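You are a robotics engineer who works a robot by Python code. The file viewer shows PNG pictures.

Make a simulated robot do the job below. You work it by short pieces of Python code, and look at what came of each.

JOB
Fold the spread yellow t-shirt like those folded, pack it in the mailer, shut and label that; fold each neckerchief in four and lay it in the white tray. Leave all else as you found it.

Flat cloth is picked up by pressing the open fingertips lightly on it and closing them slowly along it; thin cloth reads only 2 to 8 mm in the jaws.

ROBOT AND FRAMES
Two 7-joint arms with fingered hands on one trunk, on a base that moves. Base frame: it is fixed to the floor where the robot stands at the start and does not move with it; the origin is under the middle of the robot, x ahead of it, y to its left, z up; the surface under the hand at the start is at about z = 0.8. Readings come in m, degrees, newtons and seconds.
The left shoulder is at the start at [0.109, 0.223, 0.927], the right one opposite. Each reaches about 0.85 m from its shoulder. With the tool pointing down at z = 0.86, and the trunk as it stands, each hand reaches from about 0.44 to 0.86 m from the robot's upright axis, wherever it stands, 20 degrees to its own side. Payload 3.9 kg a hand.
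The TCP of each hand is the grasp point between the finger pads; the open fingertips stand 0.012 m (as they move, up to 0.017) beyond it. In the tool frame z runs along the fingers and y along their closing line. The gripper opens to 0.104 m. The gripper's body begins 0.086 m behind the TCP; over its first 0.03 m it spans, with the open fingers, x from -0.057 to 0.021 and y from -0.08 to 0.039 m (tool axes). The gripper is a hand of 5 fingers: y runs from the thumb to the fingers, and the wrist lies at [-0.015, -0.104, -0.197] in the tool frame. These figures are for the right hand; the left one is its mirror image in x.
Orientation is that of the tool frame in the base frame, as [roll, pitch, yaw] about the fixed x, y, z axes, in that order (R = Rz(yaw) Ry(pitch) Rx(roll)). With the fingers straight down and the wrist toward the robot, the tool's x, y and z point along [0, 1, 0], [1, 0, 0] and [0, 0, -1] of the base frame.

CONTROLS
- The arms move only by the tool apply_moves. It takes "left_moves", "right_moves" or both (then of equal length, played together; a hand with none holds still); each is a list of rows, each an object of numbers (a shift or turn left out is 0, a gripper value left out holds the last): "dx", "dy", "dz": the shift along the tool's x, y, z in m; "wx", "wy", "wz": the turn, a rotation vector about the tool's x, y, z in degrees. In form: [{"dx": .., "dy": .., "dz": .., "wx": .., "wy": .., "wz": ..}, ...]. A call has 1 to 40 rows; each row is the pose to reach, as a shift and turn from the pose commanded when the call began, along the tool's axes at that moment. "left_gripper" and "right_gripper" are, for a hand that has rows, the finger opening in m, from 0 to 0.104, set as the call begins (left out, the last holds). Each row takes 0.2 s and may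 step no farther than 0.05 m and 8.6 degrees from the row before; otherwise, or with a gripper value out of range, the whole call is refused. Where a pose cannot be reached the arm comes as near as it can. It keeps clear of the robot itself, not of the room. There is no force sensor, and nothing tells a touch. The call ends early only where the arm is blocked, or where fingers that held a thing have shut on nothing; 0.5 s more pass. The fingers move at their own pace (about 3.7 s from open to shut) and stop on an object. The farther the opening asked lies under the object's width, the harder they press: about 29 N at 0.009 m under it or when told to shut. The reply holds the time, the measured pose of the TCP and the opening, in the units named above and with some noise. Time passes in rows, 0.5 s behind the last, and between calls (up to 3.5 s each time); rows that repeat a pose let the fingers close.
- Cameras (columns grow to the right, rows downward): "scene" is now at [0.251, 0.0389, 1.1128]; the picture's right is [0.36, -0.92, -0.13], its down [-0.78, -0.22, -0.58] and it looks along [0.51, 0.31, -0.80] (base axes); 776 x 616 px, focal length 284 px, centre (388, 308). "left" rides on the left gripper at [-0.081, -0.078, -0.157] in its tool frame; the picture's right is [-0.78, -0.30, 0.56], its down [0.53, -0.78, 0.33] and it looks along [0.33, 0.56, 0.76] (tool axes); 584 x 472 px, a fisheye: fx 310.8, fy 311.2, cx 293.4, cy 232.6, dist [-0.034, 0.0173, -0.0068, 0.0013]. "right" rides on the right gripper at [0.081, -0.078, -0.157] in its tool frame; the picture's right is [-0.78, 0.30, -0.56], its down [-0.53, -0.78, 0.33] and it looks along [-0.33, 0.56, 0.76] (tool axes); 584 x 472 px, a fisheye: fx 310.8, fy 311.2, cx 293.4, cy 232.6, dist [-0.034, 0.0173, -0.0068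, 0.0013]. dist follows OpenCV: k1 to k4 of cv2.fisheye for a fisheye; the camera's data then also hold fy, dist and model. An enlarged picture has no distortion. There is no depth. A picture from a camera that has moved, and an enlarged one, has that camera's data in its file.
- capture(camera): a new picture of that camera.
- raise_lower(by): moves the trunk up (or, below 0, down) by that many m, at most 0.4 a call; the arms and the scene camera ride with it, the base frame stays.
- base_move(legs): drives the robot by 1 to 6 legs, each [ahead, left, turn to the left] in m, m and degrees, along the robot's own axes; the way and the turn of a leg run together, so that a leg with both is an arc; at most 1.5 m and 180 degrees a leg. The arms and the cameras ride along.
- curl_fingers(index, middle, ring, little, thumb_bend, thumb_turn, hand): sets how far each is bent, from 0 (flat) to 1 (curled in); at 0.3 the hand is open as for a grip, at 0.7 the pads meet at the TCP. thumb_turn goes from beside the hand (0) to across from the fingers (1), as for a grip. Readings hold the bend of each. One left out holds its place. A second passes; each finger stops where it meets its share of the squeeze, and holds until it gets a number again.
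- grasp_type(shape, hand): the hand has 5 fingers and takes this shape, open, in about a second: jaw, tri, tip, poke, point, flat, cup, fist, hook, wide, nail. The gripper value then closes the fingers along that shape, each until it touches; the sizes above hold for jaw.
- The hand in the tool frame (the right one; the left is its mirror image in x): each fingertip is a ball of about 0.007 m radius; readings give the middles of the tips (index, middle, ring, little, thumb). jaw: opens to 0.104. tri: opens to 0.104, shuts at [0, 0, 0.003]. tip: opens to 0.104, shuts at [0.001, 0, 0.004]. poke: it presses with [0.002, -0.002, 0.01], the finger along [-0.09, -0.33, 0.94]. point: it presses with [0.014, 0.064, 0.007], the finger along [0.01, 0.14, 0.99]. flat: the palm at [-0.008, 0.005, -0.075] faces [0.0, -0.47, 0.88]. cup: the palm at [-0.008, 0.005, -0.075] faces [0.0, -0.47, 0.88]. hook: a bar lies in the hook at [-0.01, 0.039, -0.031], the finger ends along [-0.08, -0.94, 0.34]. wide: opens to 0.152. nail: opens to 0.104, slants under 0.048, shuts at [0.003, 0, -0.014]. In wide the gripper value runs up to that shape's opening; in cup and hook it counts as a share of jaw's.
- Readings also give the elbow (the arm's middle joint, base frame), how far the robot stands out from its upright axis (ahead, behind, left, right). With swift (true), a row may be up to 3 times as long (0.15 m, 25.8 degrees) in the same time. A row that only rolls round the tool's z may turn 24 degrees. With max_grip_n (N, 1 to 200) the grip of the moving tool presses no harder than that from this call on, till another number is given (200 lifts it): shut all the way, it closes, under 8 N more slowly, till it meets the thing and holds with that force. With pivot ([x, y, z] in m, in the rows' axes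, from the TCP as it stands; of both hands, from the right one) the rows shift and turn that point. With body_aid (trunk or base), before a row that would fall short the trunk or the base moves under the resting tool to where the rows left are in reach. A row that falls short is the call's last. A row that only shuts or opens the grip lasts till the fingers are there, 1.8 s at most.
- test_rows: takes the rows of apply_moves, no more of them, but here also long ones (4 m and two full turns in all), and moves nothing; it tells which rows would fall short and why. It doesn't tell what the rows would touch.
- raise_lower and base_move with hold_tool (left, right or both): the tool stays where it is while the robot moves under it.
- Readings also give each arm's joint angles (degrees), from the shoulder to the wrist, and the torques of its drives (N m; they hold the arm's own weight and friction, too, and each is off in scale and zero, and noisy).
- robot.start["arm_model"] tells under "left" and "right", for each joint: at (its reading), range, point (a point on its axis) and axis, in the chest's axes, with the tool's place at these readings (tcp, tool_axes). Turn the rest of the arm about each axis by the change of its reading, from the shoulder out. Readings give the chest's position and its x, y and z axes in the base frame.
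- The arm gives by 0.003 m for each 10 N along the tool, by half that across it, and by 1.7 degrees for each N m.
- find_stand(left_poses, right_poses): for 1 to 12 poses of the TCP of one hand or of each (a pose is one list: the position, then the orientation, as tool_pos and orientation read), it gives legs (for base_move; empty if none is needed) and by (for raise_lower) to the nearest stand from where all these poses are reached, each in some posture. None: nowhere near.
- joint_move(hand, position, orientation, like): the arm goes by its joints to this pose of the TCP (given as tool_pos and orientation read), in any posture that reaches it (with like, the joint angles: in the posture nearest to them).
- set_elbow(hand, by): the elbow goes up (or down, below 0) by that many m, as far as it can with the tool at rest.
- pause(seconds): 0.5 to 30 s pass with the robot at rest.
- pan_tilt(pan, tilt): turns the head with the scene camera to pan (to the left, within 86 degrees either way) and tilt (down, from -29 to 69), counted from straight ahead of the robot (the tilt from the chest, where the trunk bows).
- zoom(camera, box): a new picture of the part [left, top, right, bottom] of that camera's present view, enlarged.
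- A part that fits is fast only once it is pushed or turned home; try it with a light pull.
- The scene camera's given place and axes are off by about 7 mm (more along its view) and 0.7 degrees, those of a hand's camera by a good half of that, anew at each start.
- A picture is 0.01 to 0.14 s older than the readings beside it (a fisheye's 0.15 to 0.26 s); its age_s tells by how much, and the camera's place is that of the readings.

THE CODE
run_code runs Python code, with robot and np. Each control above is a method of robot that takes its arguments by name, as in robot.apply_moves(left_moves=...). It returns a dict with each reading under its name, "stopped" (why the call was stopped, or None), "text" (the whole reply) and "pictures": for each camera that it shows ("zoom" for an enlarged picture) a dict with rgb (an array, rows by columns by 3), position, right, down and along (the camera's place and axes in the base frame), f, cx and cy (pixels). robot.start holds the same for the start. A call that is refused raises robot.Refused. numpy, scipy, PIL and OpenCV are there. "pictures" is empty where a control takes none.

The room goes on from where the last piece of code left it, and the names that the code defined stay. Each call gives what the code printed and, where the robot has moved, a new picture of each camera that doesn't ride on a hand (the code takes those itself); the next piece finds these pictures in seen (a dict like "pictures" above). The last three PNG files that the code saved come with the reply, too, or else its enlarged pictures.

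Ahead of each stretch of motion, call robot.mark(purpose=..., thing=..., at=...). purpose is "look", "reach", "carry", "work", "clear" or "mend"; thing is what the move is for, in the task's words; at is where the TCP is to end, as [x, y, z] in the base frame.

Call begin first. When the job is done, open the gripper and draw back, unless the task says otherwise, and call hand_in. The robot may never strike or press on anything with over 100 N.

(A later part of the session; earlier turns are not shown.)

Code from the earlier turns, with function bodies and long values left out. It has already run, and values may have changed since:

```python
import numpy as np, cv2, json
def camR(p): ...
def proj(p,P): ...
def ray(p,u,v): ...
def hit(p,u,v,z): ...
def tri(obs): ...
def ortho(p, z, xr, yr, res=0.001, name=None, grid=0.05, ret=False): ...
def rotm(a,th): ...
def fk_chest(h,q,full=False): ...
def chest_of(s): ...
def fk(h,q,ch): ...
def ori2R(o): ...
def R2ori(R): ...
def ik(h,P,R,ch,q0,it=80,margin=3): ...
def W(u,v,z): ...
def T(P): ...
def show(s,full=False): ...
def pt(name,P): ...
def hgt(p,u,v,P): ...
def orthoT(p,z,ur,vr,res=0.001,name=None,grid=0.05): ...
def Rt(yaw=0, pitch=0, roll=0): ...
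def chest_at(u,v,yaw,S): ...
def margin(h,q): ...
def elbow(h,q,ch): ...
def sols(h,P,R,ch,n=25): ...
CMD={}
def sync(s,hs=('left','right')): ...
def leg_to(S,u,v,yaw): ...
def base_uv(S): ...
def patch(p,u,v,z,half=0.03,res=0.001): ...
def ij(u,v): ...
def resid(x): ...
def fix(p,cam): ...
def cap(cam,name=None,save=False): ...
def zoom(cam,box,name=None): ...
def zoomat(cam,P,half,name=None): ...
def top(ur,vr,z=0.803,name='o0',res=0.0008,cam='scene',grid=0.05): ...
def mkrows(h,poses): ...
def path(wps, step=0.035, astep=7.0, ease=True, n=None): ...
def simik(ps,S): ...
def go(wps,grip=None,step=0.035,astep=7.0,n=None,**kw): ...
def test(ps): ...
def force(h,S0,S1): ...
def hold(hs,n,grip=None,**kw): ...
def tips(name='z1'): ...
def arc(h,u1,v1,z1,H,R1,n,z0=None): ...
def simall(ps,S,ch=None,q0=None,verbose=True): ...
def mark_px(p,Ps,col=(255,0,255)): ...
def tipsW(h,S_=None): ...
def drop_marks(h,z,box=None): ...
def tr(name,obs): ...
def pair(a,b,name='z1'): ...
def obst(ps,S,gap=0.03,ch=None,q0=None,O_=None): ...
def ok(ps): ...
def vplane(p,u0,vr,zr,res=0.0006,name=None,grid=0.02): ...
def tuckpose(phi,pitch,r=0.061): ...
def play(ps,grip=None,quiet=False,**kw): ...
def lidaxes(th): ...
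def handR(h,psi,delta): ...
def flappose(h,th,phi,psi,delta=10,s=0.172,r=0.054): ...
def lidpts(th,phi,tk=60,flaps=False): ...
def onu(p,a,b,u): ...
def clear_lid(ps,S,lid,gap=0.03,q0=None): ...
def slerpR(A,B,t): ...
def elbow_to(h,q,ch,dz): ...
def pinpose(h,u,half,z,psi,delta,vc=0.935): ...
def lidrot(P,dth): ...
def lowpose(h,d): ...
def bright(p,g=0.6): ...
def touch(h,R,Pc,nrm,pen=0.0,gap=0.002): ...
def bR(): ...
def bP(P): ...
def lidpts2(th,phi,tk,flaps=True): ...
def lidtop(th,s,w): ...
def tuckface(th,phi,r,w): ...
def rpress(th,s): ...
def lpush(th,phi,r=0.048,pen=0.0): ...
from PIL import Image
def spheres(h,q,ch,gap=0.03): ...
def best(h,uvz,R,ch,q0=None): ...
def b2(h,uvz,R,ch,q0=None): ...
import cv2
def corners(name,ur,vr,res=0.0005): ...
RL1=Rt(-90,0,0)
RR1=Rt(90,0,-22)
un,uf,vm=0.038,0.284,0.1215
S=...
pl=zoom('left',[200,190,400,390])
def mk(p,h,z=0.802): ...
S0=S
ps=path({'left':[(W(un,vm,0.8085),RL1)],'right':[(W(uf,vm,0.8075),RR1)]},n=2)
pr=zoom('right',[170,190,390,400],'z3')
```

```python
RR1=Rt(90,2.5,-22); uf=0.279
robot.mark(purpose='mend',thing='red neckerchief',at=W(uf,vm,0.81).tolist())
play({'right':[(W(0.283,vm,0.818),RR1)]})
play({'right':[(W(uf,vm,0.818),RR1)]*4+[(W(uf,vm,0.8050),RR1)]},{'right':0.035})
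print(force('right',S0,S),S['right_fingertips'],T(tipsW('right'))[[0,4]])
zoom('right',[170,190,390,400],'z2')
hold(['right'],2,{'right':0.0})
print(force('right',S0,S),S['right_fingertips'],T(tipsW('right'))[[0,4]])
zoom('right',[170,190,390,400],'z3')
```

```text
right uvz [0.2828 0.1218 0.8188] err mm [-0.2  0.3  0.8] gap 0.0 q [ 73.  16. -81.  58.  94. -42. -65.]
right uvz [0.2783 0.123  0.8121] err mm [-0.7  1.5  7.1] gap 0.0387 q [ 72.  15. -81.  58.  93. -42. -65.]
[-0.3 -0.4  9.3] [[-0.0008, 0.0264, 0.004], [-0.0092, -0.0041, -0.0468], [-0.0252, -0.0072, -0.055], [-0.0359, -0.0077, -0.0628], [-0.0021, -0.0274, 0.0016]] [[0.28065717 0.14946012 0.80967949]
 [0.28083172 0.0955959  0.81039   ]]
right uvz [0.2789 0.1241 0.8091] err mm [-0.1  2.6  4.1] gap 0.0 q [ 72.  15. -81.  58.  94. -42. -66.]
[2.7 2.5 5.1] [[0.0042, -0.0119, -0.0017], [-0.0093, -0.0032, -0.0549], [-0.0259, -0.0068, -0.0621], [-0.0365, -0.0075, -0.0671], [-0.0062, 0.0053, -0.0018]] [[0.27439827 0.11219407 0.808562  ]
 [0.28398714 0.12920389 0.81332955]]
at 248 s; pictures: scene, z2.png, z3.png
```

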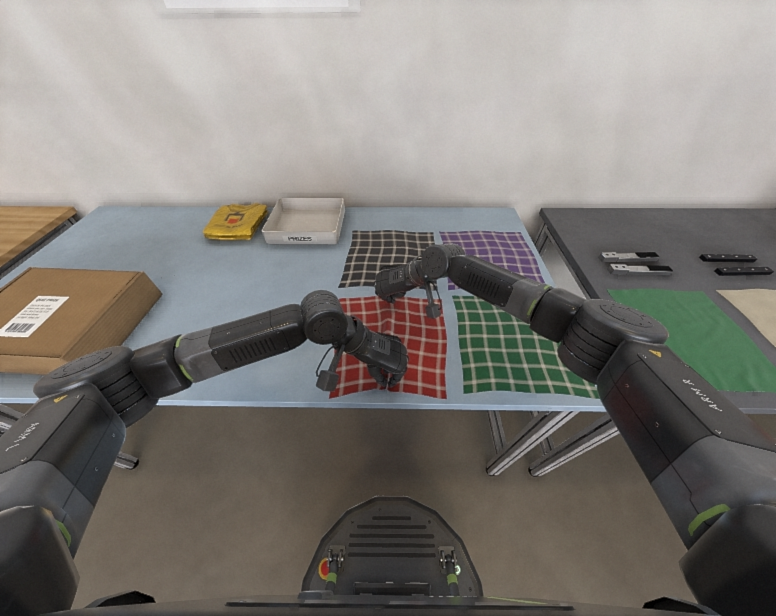

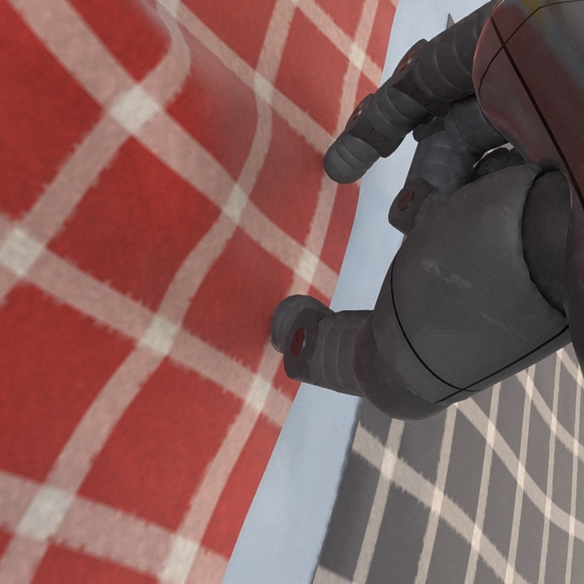

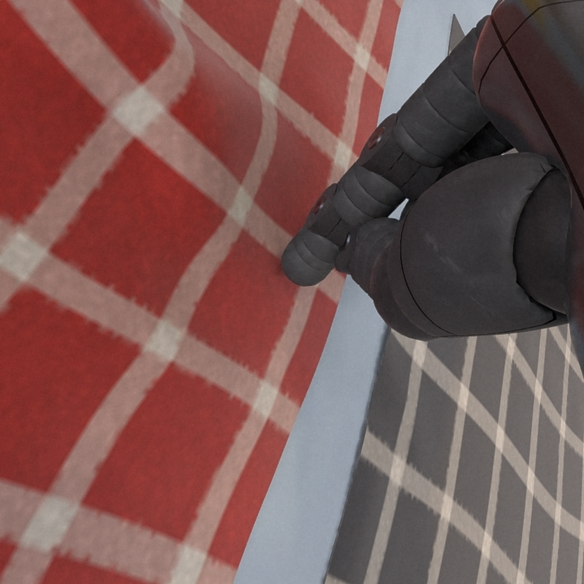

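```python
robot.mark(purpose='mend',thing='red neckerchief',at=W(0.28,vm,0.81).tolist())
play({'left':[(W(un,vm,0.815),RL1)]*2,'right':[(W(0.277,vm,0.820),Rt(90,2,-18)),(W(0.275,vm,0.826),Rt(90,1.5,-13))]},{'right':0.035})
S=robot.raise_lower(by=-0.08,hold_tool='both'); show(S); 
print(S['right_fingertips'])
top((-0.02,0.34),(-0.06,0.30),z=0.802,name='o0',res=0.0005)
sync(S,['right'])
RR1=Rt(90,1,0)
ps=path({'right':[(W(0.279,vm,0.822),RR1)]}); simall(ps,S); print(ok(ps))
```

```text
left uvz [0.0378 0.1217 0.815 ] err mm [-0.2  0.2  0. ] gap 0.0 q [ 61.  34. -76. 106.  79. -58. -27.]
right uvz [0.275  0.1214 0.8266] err mm [-0.  -0.1  0.6] gap 0.0322 q [ 74.  12. -78.  50.  99. -53. -66.]
t 250.6 stopped None []
left uvz [0.0384 0.1221 0.8159] ori [179.9, 0.0, 8.5] gap 0.0 q [72.5, 35.6, -71.1, 116.4, 82.7, -66.0, -16.4]
right uvz [0.2752 0.1214 0.8276] ori [178.5, 13.2, -172.1] gap 0.0347 q [86.8, 18.7, -79.1, 66.7, 97.1, -56.4, -52.2]
base [-0.0273, 0.0541, 9.2] chest [-0.0129, 0.0562, 1.077] [0.9768, 0.1607, -0.1414] travel [-0.194, 0.197] head [0.1, 45.0]
[[0.0001, 0.0241, 0.0043], [-0.009, -0.0049, -0.0472], [-0.0249, -0.0067, -0.055], [-0.037, -0.0081, -0.0617], [0.0003, -0.0257, 0.003]]
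n 3 margin {'right': 32} err {'right': np.float64(0.0001)} dist (np.float64(0.081), 0, (np.int64(11), np.int64(15))) {'right': [88.0, 9.0, -77.0, 44.0, 107.0, -70.0, -60.0]}
True
at 251 s; pictures: scene, o0.png
```

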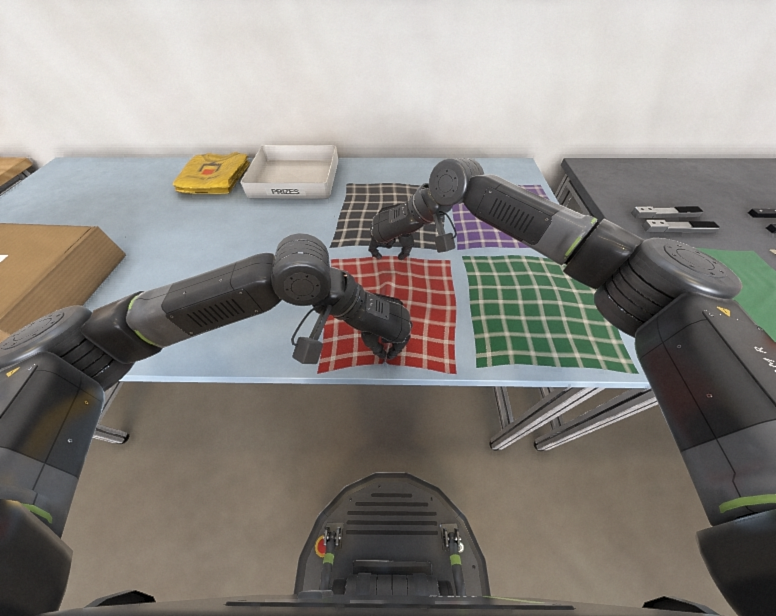

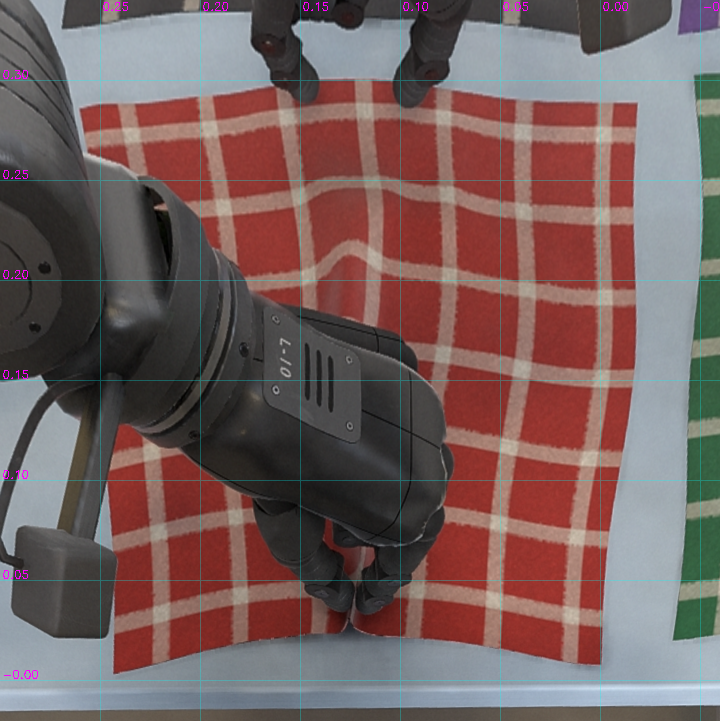

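```python
uf=0.282
ps=path({'right':[(W(uf,vm,0.820),RR1)]}); 
ps['right'].append((W(uf,vm,0.8070),RR1))
play(ps); print(S['right_fingertips'],T(tipsW('right'))[[0,4]])
hold(['right'],2,{'right':0.0})
print(S['right_fingertips'],T(tipsW('right'))[[0,4]])
zoom('right',[170,190,390,400],'z3')
top((-0.02,0.34),(-0.06,0.30),z=0.802,name='o0',res=0.0005)
```

```text
right uvz [0.2821 0.1221 0.8124] err mm [0.1 0.6 5.4] gap 0.0357 q [ 87.   8. -76.  41. 106. -71. -63.]
[[0.0001, 0.0241, 0.0043], [-0.009, -0.0049, -0.0472], [-0.0249, -0.0067, -0.055], [-0.037, -0.0081, -0.0617], [0.0003, -0.0257, 0.003]] [[0.28190752 0.14626956 0.80847945]
 [0.28179627 0.09645502 0.80899776]]
right uvz [0.2819 0.1223 0.8068] err mm [-0.1  0.8 -0.2] gap 0.0 q [ 86.   8. -76.  42. 106. -70. -63.]
[[0.0047, -0.0148, -0.0033], [-0.0091, -0.0023, -0.0542], [-0.0239, -0.0076, -0.0635], [-0.036, -0.0076, -0.068], [-0.0066, 0.0056, -0.0028]] [[0.27723667 0.10746881 0.80986577]
 [0.28850013 0.12789412 0.80966271]]
at 255 s; pictures: scene, z3.png, o0.png
```

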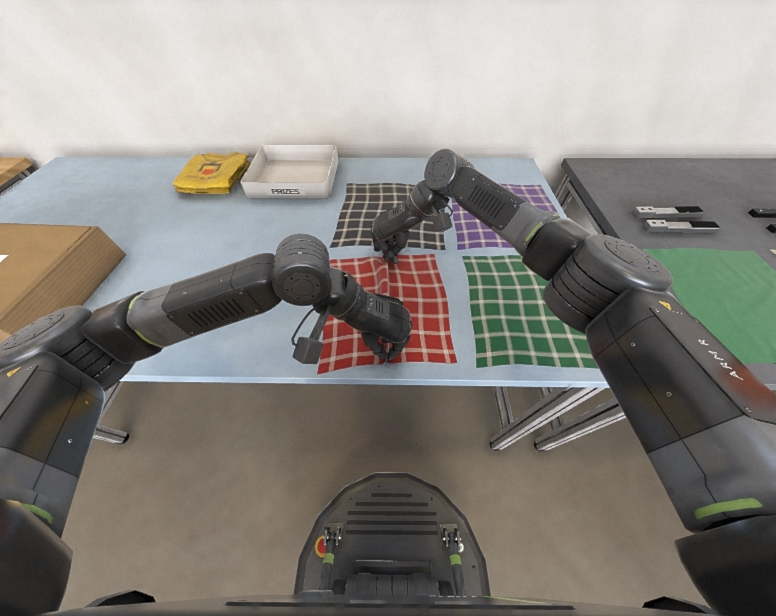

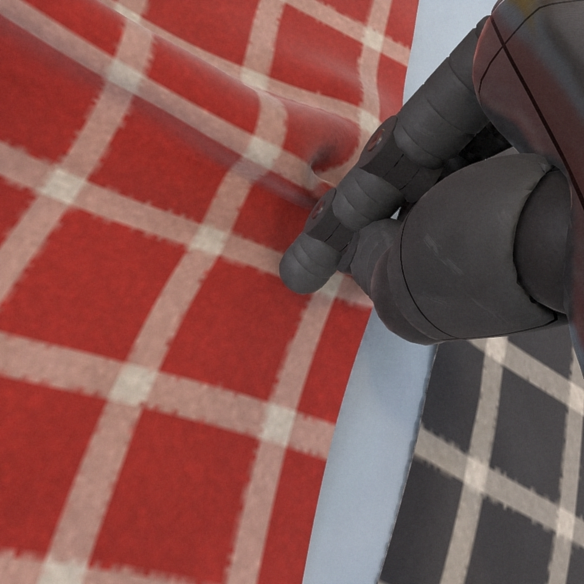

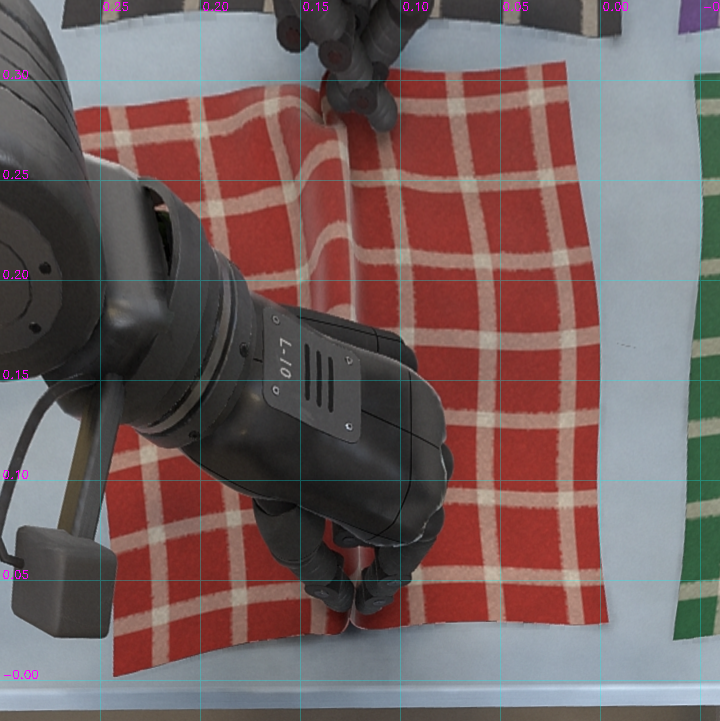

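```python
robot.mark(purpose='mend',thing='red neckerchief',at=W(0.277,0.138,0.81).tolist())
RR1=Rt(90,0,0)
play({'right':[(W(0.281,0.124,0.822),RR1),(W(0.278,0.132,0.84),RR1)]},{'right':0.03})
S=robot.grasp_type(shape='jaw',hand='right')
play({'right':[(W(0.277,0.138,0.836),RR1)]*2},{'right':0.04})
top((-0.02,0.34),(-0.06,0.30),z=0.802,name='o0',res=0.0005)
drop_marks('right',0.802); print(S['right_fingertips'])
```

```text
right uvz [0.2782 0.1326 0.8386] err mm [ 0.2  0.6 -1.4] gap 0.031 q [ 89.   7. -75.  44. 105. -72. -58.]
right uvz [0.2773 0.139  0.8346] err mm [ 0.3  1.  -1.4] gap 0.0471 q [ 89.   6. -75.  44. 105. -72. -58.]
[[0.0059, 0.0287, 0.0041], [-0.0106, 0.0311, 0.0049], [-0.0284, 0.0313, 0.0002], [-0.042, 0.0315, -0.0122], [0.0, -0.0304, 0.0034]]
at 258 s; pictures: scene, o0.png
```

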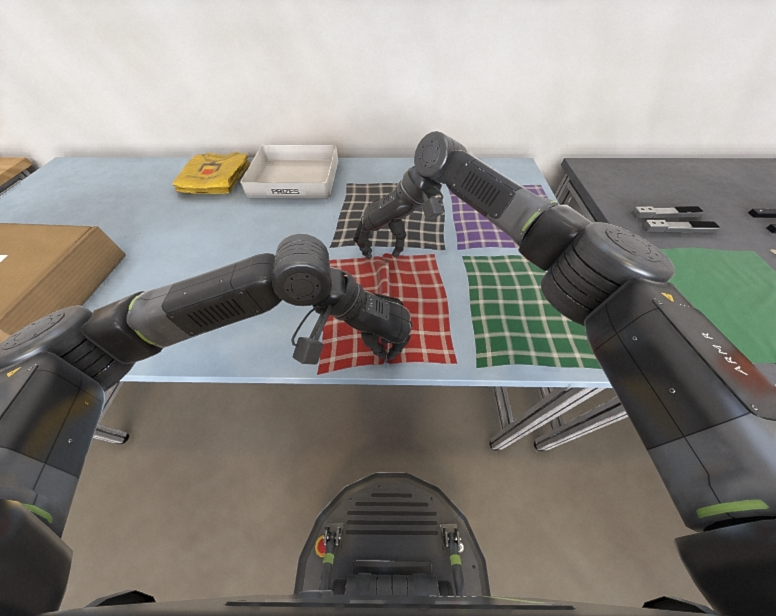

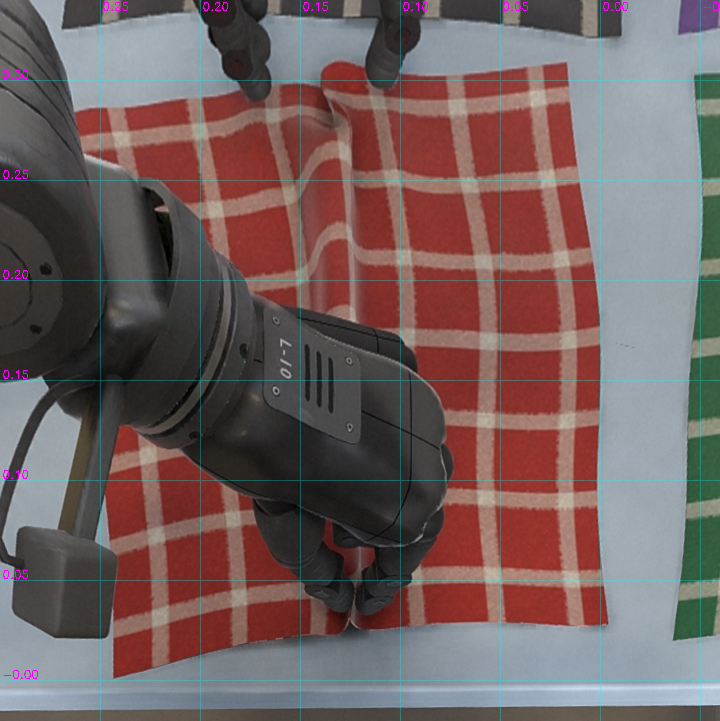

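```python
uf=0.277; vr_=0.137
S0=S
play({'right':[(W(uf,vr_,0.829),RR1),(W(uf,vr_,0.825),RR1),(W(uf,vr_,0.821),RR1),(W(uf,vr_,0.8095),RR1)]},{'right':0.028})
print(force('right',S0,S),T(tipsW('right'))[[0,1,4]])
hold(['right'],2,{'right':0.0})
print(S['right_fingertips'])
zoom('right',[170,190,390,400],'z3')
top((-0.02,0.34),(-0.06,0.30),z=0.802,name='o0',res=0.0005)
```

```text
right uvz [0.2768 0.1383 0.8121] err mm [-0.2  1.3  2.6] gap 0.0288 q [ 88.   6. -78.  42. 106. -69. -60.]
[-0.8 -2.   6.5] [[0.27048765 0.15824654 0.80758067]
 [0.28758581 0.15989855 0.80975639]
 [0.27693623 0.11616522 0.80852271]]
right uvz [0.2777 0.138  0.8127] err mm [0.7 1.  3.2] gap 0.0 q [ 88.   6. -77.  42. 106. -69. -60.]
[[0.006, 0.0043, 0.0036], [-0.0089, 0.0043, 0.0043], [-0.028, -0.0002, 0.0003], [-0.043, 0.002, -0.0123], [0.0002, -0.01, 0.0034]]
at 262 s; pictures: scene, z3.png, o0.png
```

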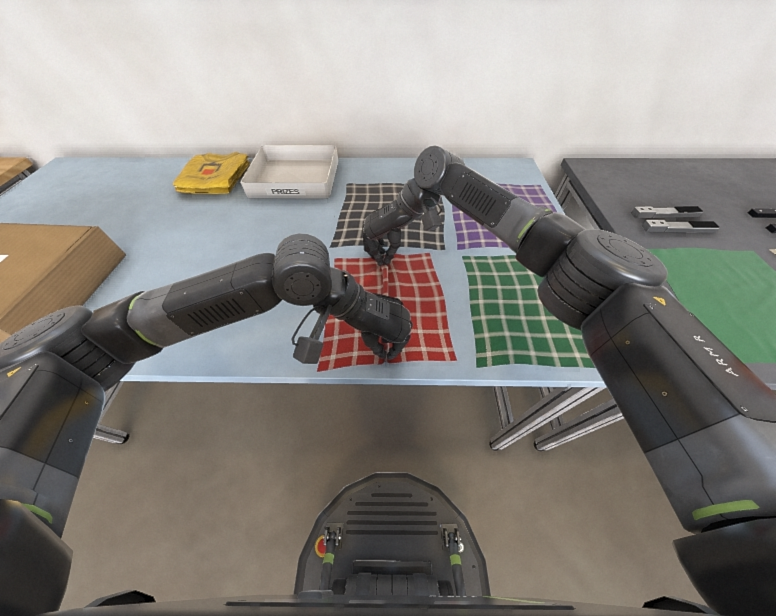

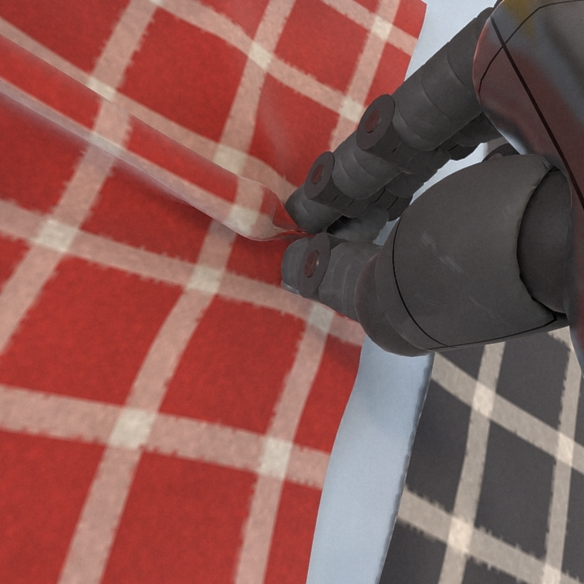

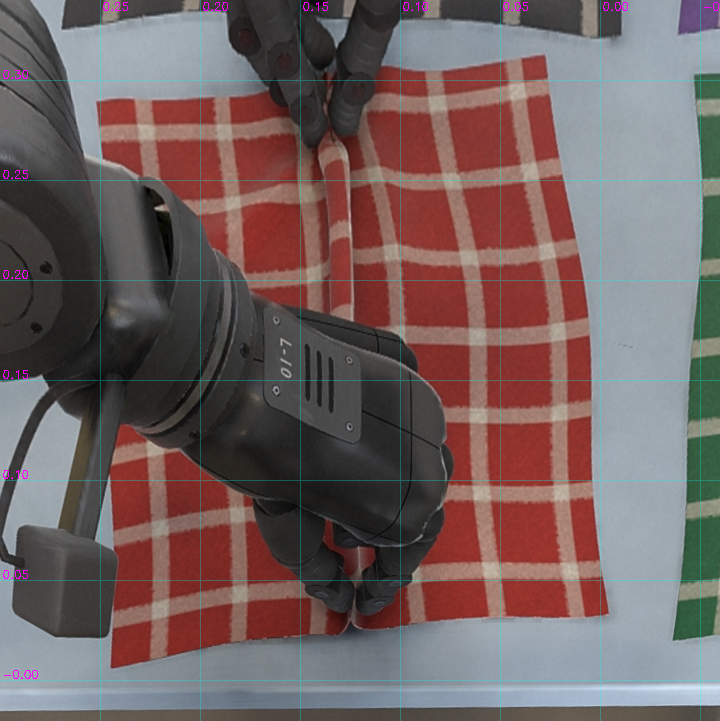

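```python
robot.mark(purpose='work',thing='red neckerchief',at=W(0.16,0.09,0.955).tolist())
ps=path({'left':[(W(un,0.118,0.87),RL1),(W(un,0.09,0.955),RL1)],'right':[(W(0.279,0.126,0.87),RR1),(W(0.279,0.09,0.955),RR1)]},step=0.028)
simall(ps,S)
if ok(ps): play(ps)
zoom('scene',[280,190,480,380],'z2')
a=cap('left'); b=cap('right'); pair(a,b,'z1')
```

```text
n 7 margin {'left': 27, 'right': 29} err {'left': np.float64(0.0002), 'right': np.float64(0.0001)} dist (np.float64(0.099), 0, (np.int64(11), np.int64(15))) {'left': [89.0, 27.0, -63.0, 113.0, 95.0, -77.0, -7.0], 'right': [100.0, 12.0, -74.0, 46.0, 110.0, -82.0, -55.0]}
left uvz [0.0377 0.0902 0.9551] err mm [-0.3  0.2  0.1] gap 0.0 q [ 88.  27. -63. 113.  94. -77.  -6.]
right uvz [0.2791 0.0903 0.9542] err mm [ 0.1  0.3 -0.8] gap 0.0 q [ 99.  12. -73.  46. 109. -82. -55.]
at 265 s; pictures: scene, z2.png, z1.png
```

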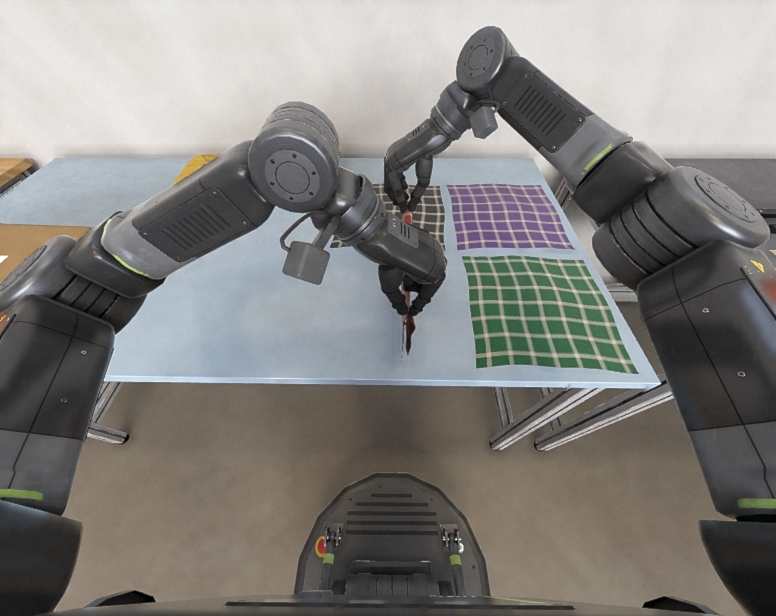

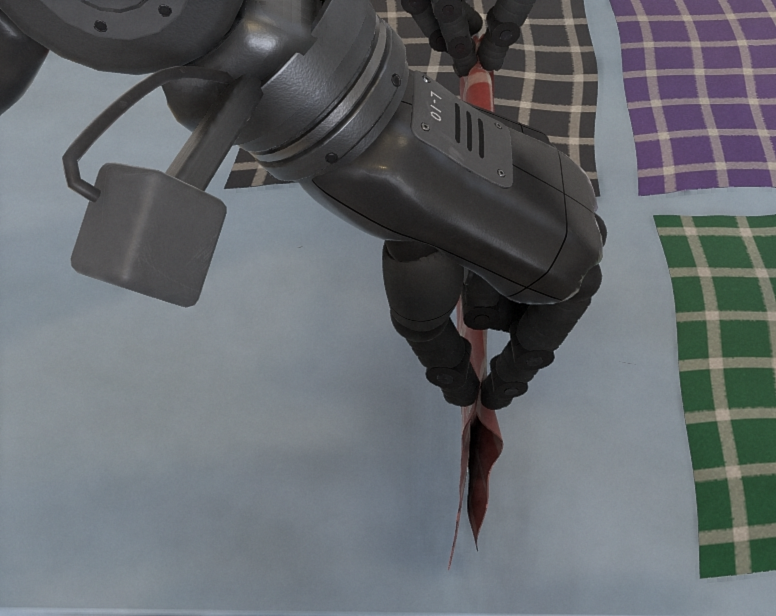

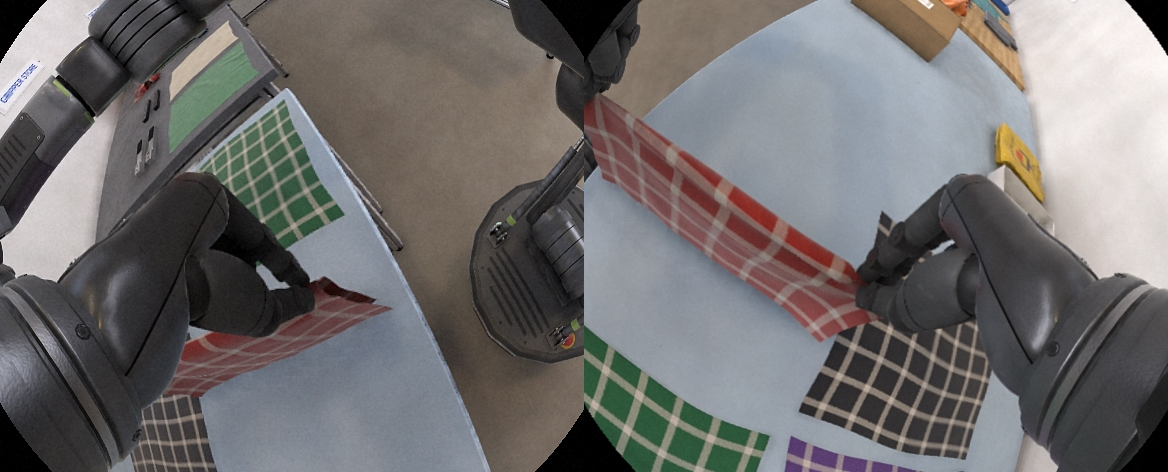

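```python
def lay1(v0,un,uf,pl=20,pr=-15,rr=-5,L=0.145,z0=0.955):
    K=[(0.17,0.928,0.2),(0.42,0.895,0.5),(0.72,0.855,0.85),(1.0,0.821,1.0)]
    return path({'left':[(W(un,v0+L*a,z),Rt(-90,pl*f,0)) for a,z,f in K],'right':[(W(uf,v0+L*a,z),Rt(90,pr*f,rr*f)) for a,z,f in K]},step=0.022)
ps=lay1(0.09,0.036,0.278)
simall(ps,S)
robot.mark(purpose='work',thing='red neckerchief',at=W(0.16,0.235,0.821).tolist())
if ok(ps): play(ps)
top((-0.02,0.34),(0.0,0.36),z=0.803,name='o0',res=0.0005)
a=cap('left'); b=cap('right'); pair(a,b,'z1')
```

```text
n 10 margin {'left': 23, 'right': 3} err {'left': np.float64(0.0002), 'right': np.float64(0.0083)} dist (np.float64(0.089), 9, (np.int64(11), np.int64(15))) {'left': [50.0, 60.0, -51.0, 116.0, 113.0, -56.0, -56.0], 'right': [95.0, -20.0, -90.0, 15.0, 104.0, -70.0, -59.0]}
right hand would fall short: row 9, 10 (row 9: joint 2 at its end (1 is at the shoulder); short by 0.011 m and 0.0 degrees; the last pose is in reach with the trunk moved by -0.05 m; with body_aid the robot looks for a place from which the rows are in reach)
left fingertips at the last pose, as now bent (base frame): [[0.329, 0.231, 0.819], [0.336, 0.261, 0.875], [0.351, 0.267, 0.882], [0.362, 0.273, 0.886], [0.329, 0.244, 0.814]]
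right fingertips at the last pose, as now bent (base frame): [[0.562, 0.275, 0.815], [0.577, 0.278, 0.816], [0.596, 0.278, 0.823], [0.609, 0.286, 0.836], [0.569, 0.263, 0.819]]
at 265 s; pictures: scene, o0.png, z1.png
```

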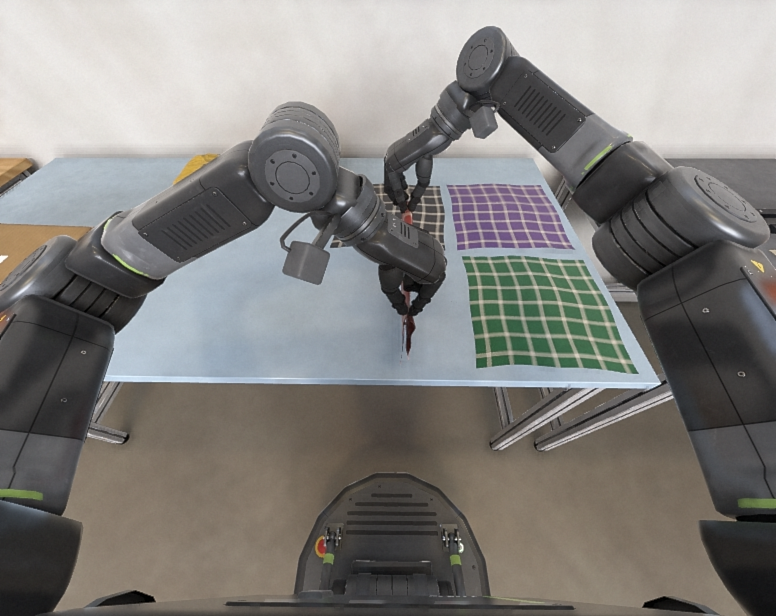

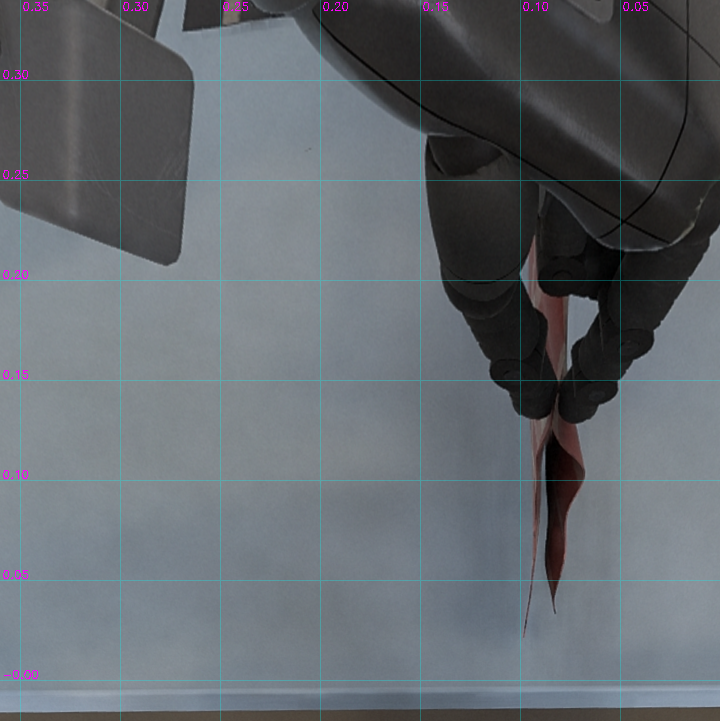

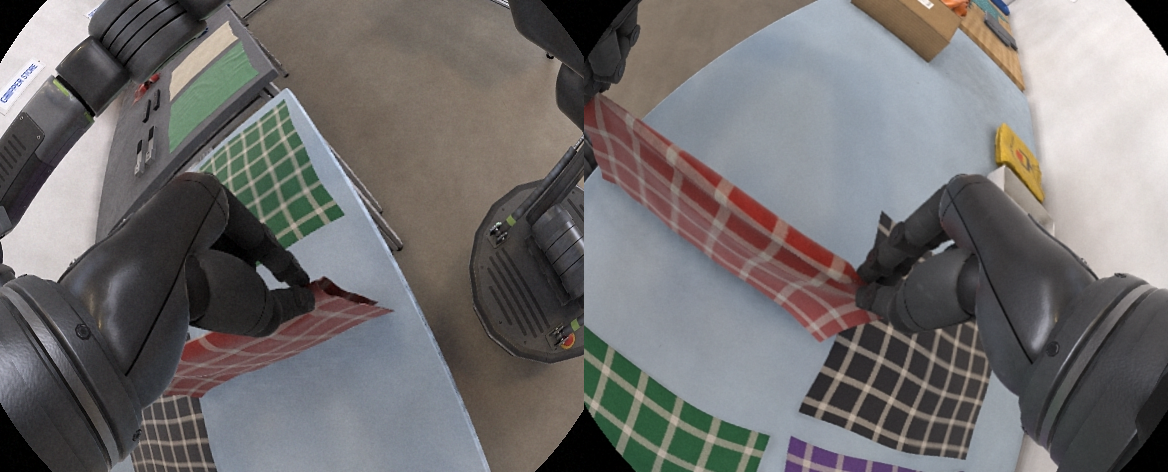

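```python
p=cap('scene'); print('cam',T(p['position']))
for y in (600,560,540):
    print(y,[np.round(T(hit(p,390,y,z))[0]+0.344,3) for z in (1.0,0.8,0.74,0.5,0.3)])
a=cap('left')
zoom('scene',[300,470,480,615],'z2')
ch=chest_of(S); p_,R_,pts,axs=fk_chest('left',S['left_joint angles'],True); print('shoulder',np.round(T(ch[0]+ch[1]@pts[1]),3))
TB={'tray':[[0.531,0.747],[0.298,0.539],[0.8,0.848]]}
for bu in (-0.19,-0.17,-0.15):
    ch=chest_at(bu,0.43,0.8,S)
    for pit in (25,35,45):
        print(bu,pit,b2('left',(0.70,0.4185+0.055,0.945),Rt(-25,pit,-8),ch,[56,37,-67,103,44,-59,52]),b2('right',(0.70,0.4185-0.055,0.945),Rt(25,pit,8),ch,[66,36,-80,103,43,-56,64]))
    for pit in (0,10,20):
        print('  end',bu,pit,b2('left',(0.585,0.4185+0.055,0.825),Rt(-25,pit,-8),ch,[56,37,-67,103,44,-59,52]),b2('right',(0.585,0.4185-0.055,0.825),Rt(25,pit,8),ch,[66,36,-80,103,43,-56,64]))
```

```text
cam [-0.19381584  0.11036286  1.27131224]
600 [np.float64(0.104), np.float64(0.07), np.float64(0.06), np.float64(0.019), np.float64(-0.015)]
560 [np.float64(0.124), np.float64(0.106), np.float64(0.1), np.float64(0.077), np.float64(0.058)]
540 [np.float64(0.136), np.float64(0.125), np.float64(0.122), np.float64(0.109), np.float64(0.098)]
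shoulder [-0.294  0.327  1.073]
-0.19 25 (18, 0.089, [91, 1, -69, 20, 96, -30, -23]) (18, 0.076, [91, 4, -67, 20, 96, -32, -25])
-0.19 35 (3, 0.075, [93, -9, -39, 5, 102, -27, -61]) (15, 0.079, [89, 0, -46, 17, 95, -27, -47])
-0.19 45 (3, 0.065, [92, -8, -13, 5, 102, -24, -88]) (14, 0.065, [86, -1, -22, 16, 95, -24, -70])
  end -0.19 0 (18, 0.028, [90, 0, -79, 20, 90, -49, -9]) (18, 0.018, [91, 4, -82, 20, 95, -50, -11])
  end -0.19 10 (14, 0.0, [87, -2, -58, 16, 77, -44, -18]) (27, 0.0, [87, 8, -71, 29, 85, -42, -10])
  end -0.19 20 (32, 0.0, [80, 9, -62, 39, 72, -34, -6]) (40, 0.0, [83, 17, -76, 45, 82, -30, -1])
-0.17 25 (18, 0.064, [92, 1, -69, 20, 96, -32, -23]) (18, 0.052, [92, 5, -67, 20, 96, -33, -25])
-0.17 35 (3, 0.042, [92, -6, -45, 5, 102, -28, -55]) (3, 0.031, [93, -3, -43, 5, 102, -30, -58])
-0.17 45 (3, 0.028, [91, -7, -18, 5, 102, -25, -82]) (8, 0.067, [88, 0, -24, 10, 98, -26, -72])
  end -0.17 0 (8, 0.036, [91, -5, -63, 10, 78, -52, -15]) (17, 0.0, [90, 3, -72, 19, 85, -53, -11])
  end -0.17 10 (30, 0.0, [83, 7, -62, 37, 70, -46, -2]) (38, 0.0, [85, 15, -75, 43, 79, -42, 2])
  end -0.17 20 (37, 0.0, [78, 14, -64, 50, 65, -35, 5]) (45, 0.0, [83, 22, -78, 55, 74, -29, 10])
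-0.15 25 (18, 0.039, [93, 1, -69, 20, 96, -33, -22]) (18, 0.028, [94, 5, -68, 20, 97, -34, -24])
-0.15 35 (3, 0.011, [95, -6, -43, 5, 101, -29, -56]) (5, 0.003, [93, 0, -53, 7, 106, -30, -51])
-0.15 45 (5, 0.001, [89, -3, -38, 7, 116, -25, -75]) (7, 0.0, [101, 6, -140, 25, 68, 21, 72])
  end -0.15 0 (26, 0.0, [86, 3, -63, 31, 71, -56, -2]) (35, 0.0, [88, 12, -75, 38, 81, -53, 2])
  end -0.15 10 (35, 0.0, [80, 12, -64, 49, 65, -47, 7]) (43, 0.0, [85, 20, -76, 54, 75, -42, 10])
  end -0.15 20 (41, 0.0, [76, 18, -65, 59, 60, -36, 13]) (48, 0.0, [82, 25, -79, 63, 67, -30, 19])
at 265 s; pictures: z2.png
```

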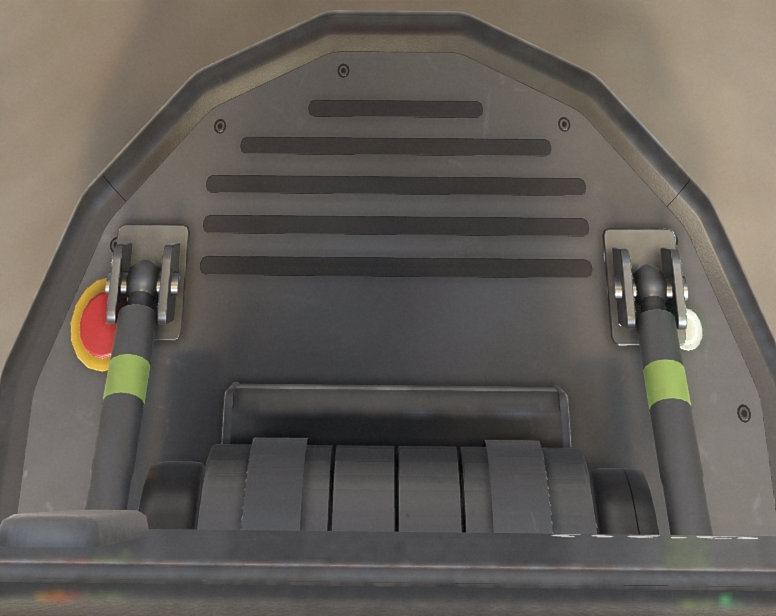

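```python
ps=lay1(0.09,0.034,0.276,pl=18,pr=-7,rr=-8,L=0.14)
simall(ps,S)
robot.mark(purpose='work',thing='red neckerchief',at=W(0.16,0.23,0.821).tolist())
if ok(ps):
    play(ps)
    top((-0.02,0.34),(0.0,0.36),z=0.803,name='o0',res=0.0005)
    a=cap('left'); b=cap('right'); pair(a,b,'z1')
```

```text
n 10 margin {'left': 23, 'right': 14} err {'left': np.float64(0.0002), 'right': np.float64(0.0003)} dist (np.float64(0.09), 9, (np.int64(11), np.int64(15))) {'left': [52.0, 60.0, -53.0, 117.0, 110.0, -56.0, -52.0], 'right': [91.0, -9.0, -82.0, 34.0, 97.0, -64.0, -54.0]}
left uvz [0.034  0.2306 0.8211] err mm [-0.   0.6  0.1] gap 0.0 q [ 53.  60. -54. 118. 109. -56. -51.]
right uvz [0.2757 0.2307 0.8199] err mm [-0.3  0.7 -1.1] gap 0.0 q [ 91.  -8. -81.  36.  97. -64. -53.]
at 267 s; pictures: scene, o0.png, z1.png
```

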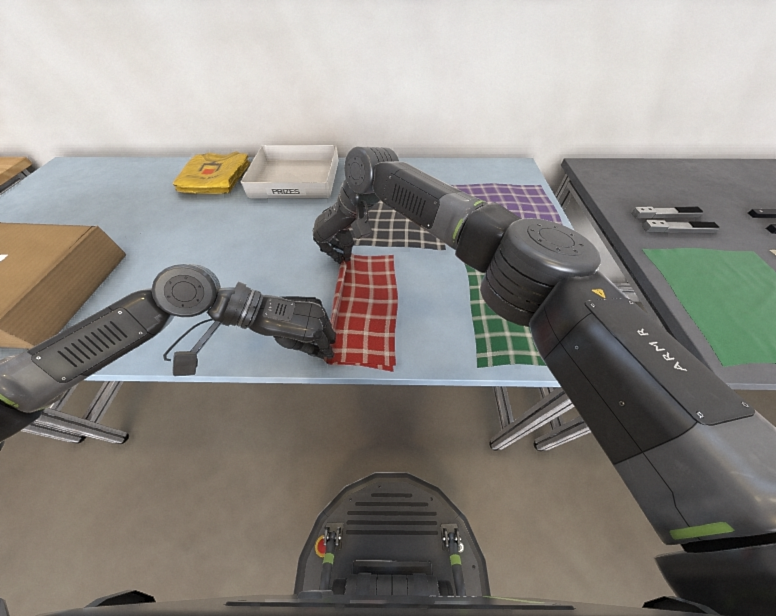

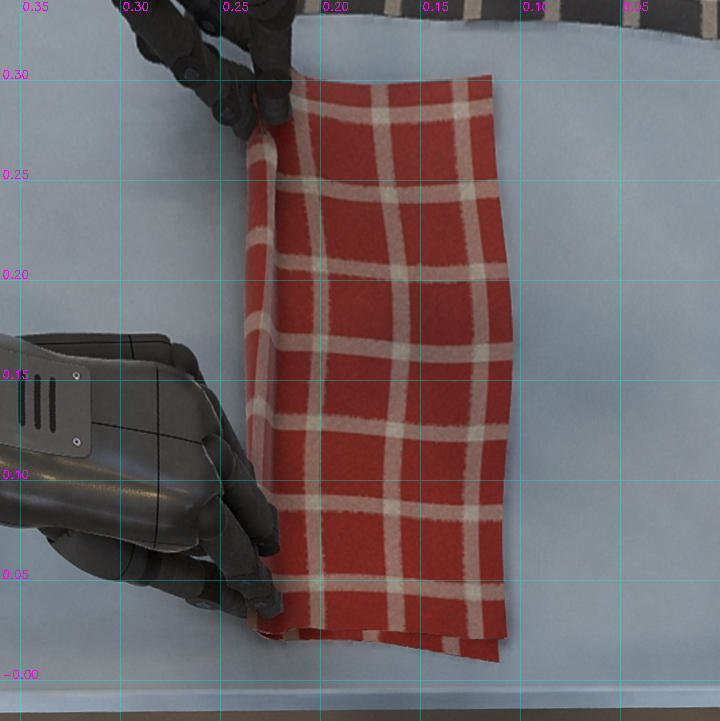

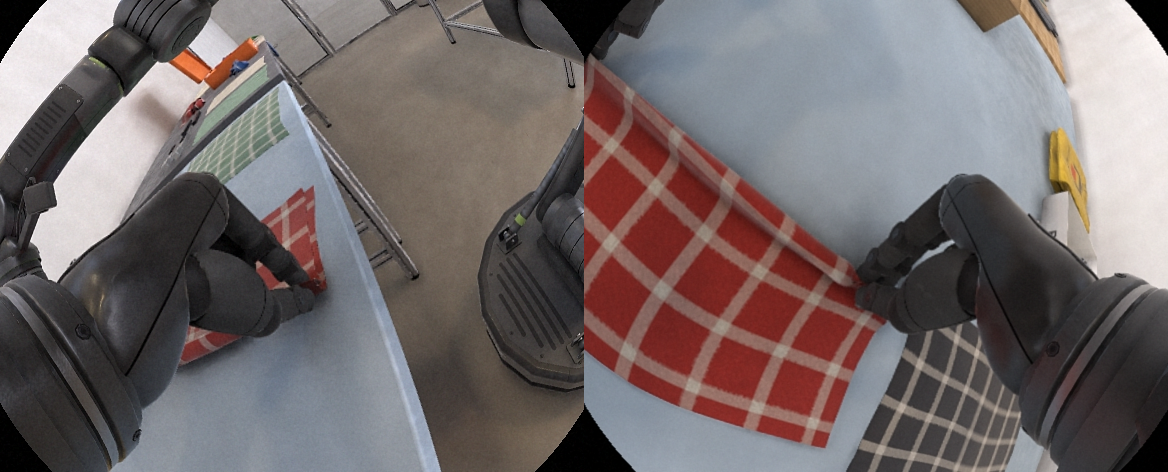

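```python
def stroke(un,uf,v1,sg,pl,pr,rr):
    # open in place, then brush over the lip and rise
    ps=path({'left':[(W(un,v1+sg*0.025,0.8185),Rt(-90,pl*0.3,0)),(W(un,v1+sg*0.045,0.822),Rt(-90,0,0)),(W(un+0.01,v1+sg*0.052,0.86),Rt(-85,0,0))],
             'right':[(W(uf,v1+sg*0.025,0.8185),Rt(90,3,rr)),(W(uf,v1+sg*0.045,0.822),Rt(90,10,rr)),(W(uf-0.008,v1+sg*0.04,0.86),Rt(84,10,rr))]},step=0.018)
    return {h:[CMD[h]]*3+ps[h] for h in ps}
ps=stroke(0.034,0.276,0.23,1,18,-7,-8); simall(ps,S)
robot.mark(purpose='clear',thing='red neckerchief',at=W(0.16,0.28,0.86).tolist())
if ok(ps):
    play(ps,{'left':0.022,'right':0.022})
    top((-0.02,0.34),(0.0,0.36),z=0.803,name='o0',res=0.0005)
    a=cap('left'); b=cap('right'); pair(a,b,'z1')
```

```text
n 10 margin {'left': 24, 'right': 14} err {'left': np.float64(0.0002), 'right': np.float64(0.0001)} dist (np.float64(0.072), 9, (np.int64(11), np.int64(15))) {'left': [67.0, 61.0, -55.0, 120.0, 101.0, -72.0, -33.0], 'right': [89.0, -1.0, -77.0, 51.0, 97.0, -51.0, -43.0]}
left uvz [0.0434 0.2817 0.8595] err mm [-0.6 -0.3 -0.5] gap 0.0208 q [ 67.  61. -55. 121. 100. -72. -33.]
right uvz [0.2676 0.2701 0.8591] err mm [-0.4  0.1 -0.9] gap 0.0232 q [ 92.  -0. -84.  51. 105. -48. -44.]
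at 271 s; pictures: scene, o0.png, z1.png
```

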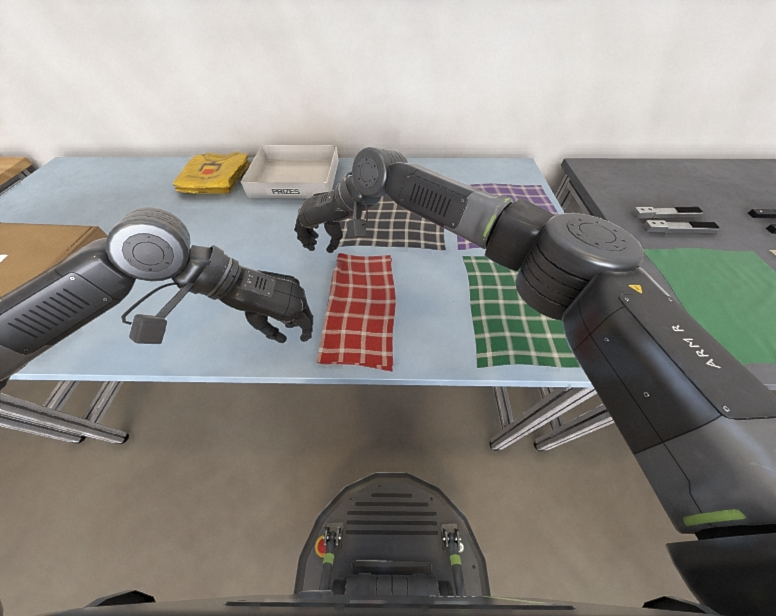

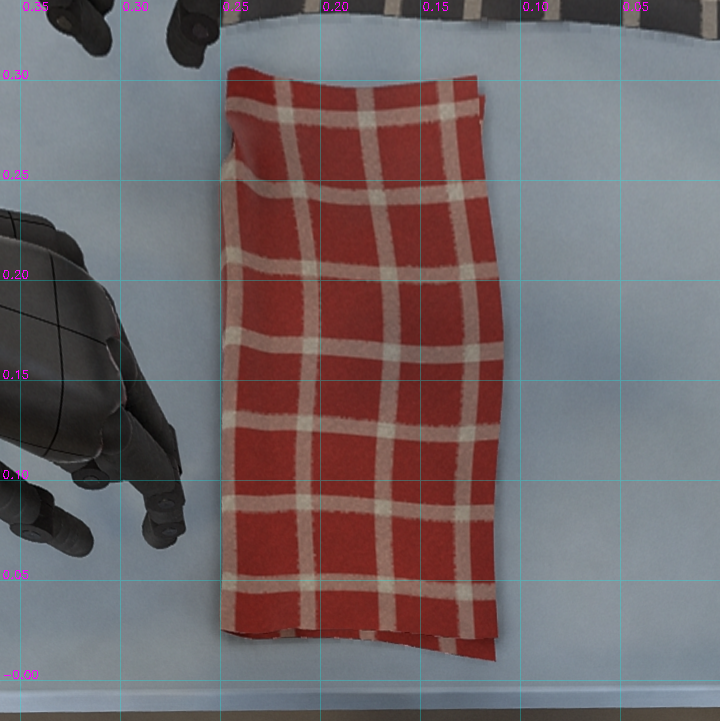

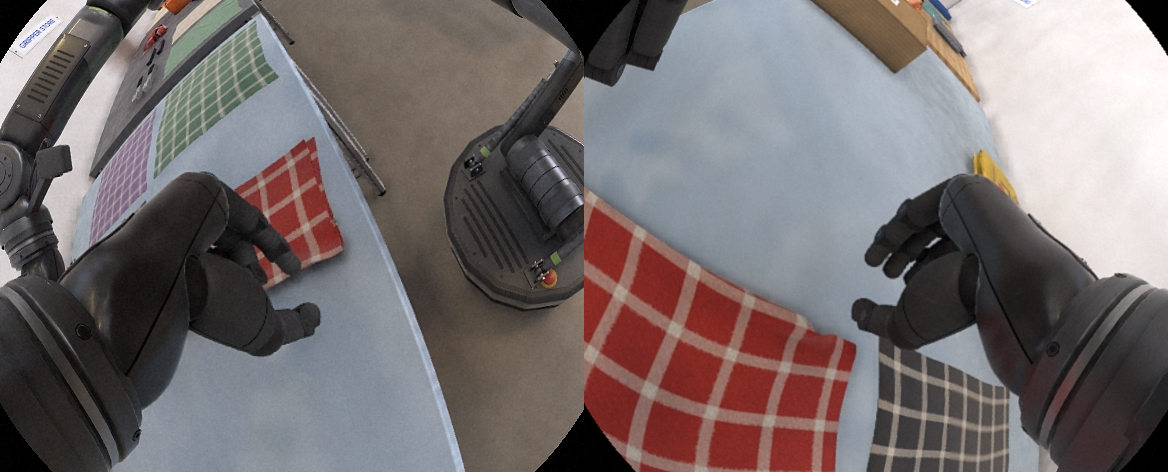

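```python
def spheres(h,q,ch,gap=0.03):
    p,R,pts,axs=fk_chest(h,q,True); m=1 if h=='right' else -1; g=gap/2+0.007
    L=[([0.006,g,0.003],0.008),([-0.011,g,0.003],0.008),([-0.028,g,0],0.008),([-0.043,g,-0.015],0.008),([0,-g,0.003],0.008),([0,-g-0.012,-0.03],0.012),([0,-0.05,-0.065],0.018),
       ([0.005,0.02+g/2,-0.035],0.011),([-0.045,0.02+g/2,-0.04],0.011),([-0.02,0.02+g/2,-0.035],0.011),([0.005,0.025,-0.08],0.018),([-0.04,0.025,-0.08],0.018),([-0.017,-0.01,-0.11],0.036),([-0.01,-0.05,-0.1],0.028),([-0.015,-0.05,-0.145],0.04),([0.085,-0.085,-0.166],0.028),([0.045,-0.09,-0.18],0.015)]
    out=[(p+R@(np.array(c)*[m,1,1]),r) for c,r in L]
    out+=[(pts[5],0.055),(pts[6],0.04)]+[(pts[5]+(pts[3]-pts[5])*t,0.045) for t in np.linspace(0.15,1,7)]+[(pts[3]+(pts[1]-pts[3])*t,0.05) for t in np.linspace(0.15,0.7,4)]
    return np.array([ch[0]+ch[1]@c for c,r in out]),np.array([r for c,r in out])
FT=np.array([[0.006,0.022,0.0041],[-0.0106,0.023,0.0047],[-0.028,0.023,0.0002],[-0.042,0.023,-0.012],[0,-0.022,0.0032]])
TOE,ROLL,PIT=21,11,3.5
R2={'left':Rt(-TOE,PIT,-ROLL),'right':Rt(TOE,PIT,ROLL)}
print(np.round(T(W(0,0,0.8)+FT@R2['right'].T)-[0,0,0.8],4))
um,va,vb=0.1585,0.227,0.130
def toV(um,va,vb,z=0.838):
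    l0,r0=T(CMD['left'][0]),T(CMD['right'][0])
    return path({'left':[(W(l0[0]*0.6+um*0.4,max(l0[1],va+0.04),0.875),Rt(-60,2,-5)),(W(um-0.01,va+0.012,0.86),Rt(-30,3,-10)),(W(um,va,z),R2['left'])],
                 'right':[(W(r0[0]*0.65+um*0.35,r0[1]*0.4+vb*0.6-0.02,0.875),Rt(60,6,2)),(W(um+0.01,vb-0.012,0.86),Rt(30,4,9)),(W(um,vb,z),R2['right'])]},step=0.03,astep=6)
ps=toV(um,va,vb); simall(ps,S); print(ok(ps))
for s_ in (0.08,0.06,0.04):
    print(s_,ok({'left':[(W(um,0.18+s_/2,0.85),R2['left'])],'right':[(W(um,0.18-s_/2,0.85),R2['right'])]}))
```

```text
[[ 0.0183  0.0142 -0.0015]
 [ 0.0252 -0.0005 -0.0052]
 [ 0.0316 -0.0173 -0.0041]
 [ 0.0368 -0.0325  0.0052]
 [-0.0205 -0.0072 -0.0045]]
n 12 margin {'left': 24, 'right': 26} err {'left': np.float64(0.0002), 'right': np.float64(0.0)} dist (np.float64(0.013), 11, (np.int64(15), np.int64(15))) {'left': [67.0, 48.0, -61.0, 116.0, 55.0, -65.0, 44.0], 'right': [100.0, 29.0, -102.0, 110.0, 51.0, -55.0, 80.0]}
True
0.08 True
0.06 True
0.04 True
at 271 s; pictures: scene
```

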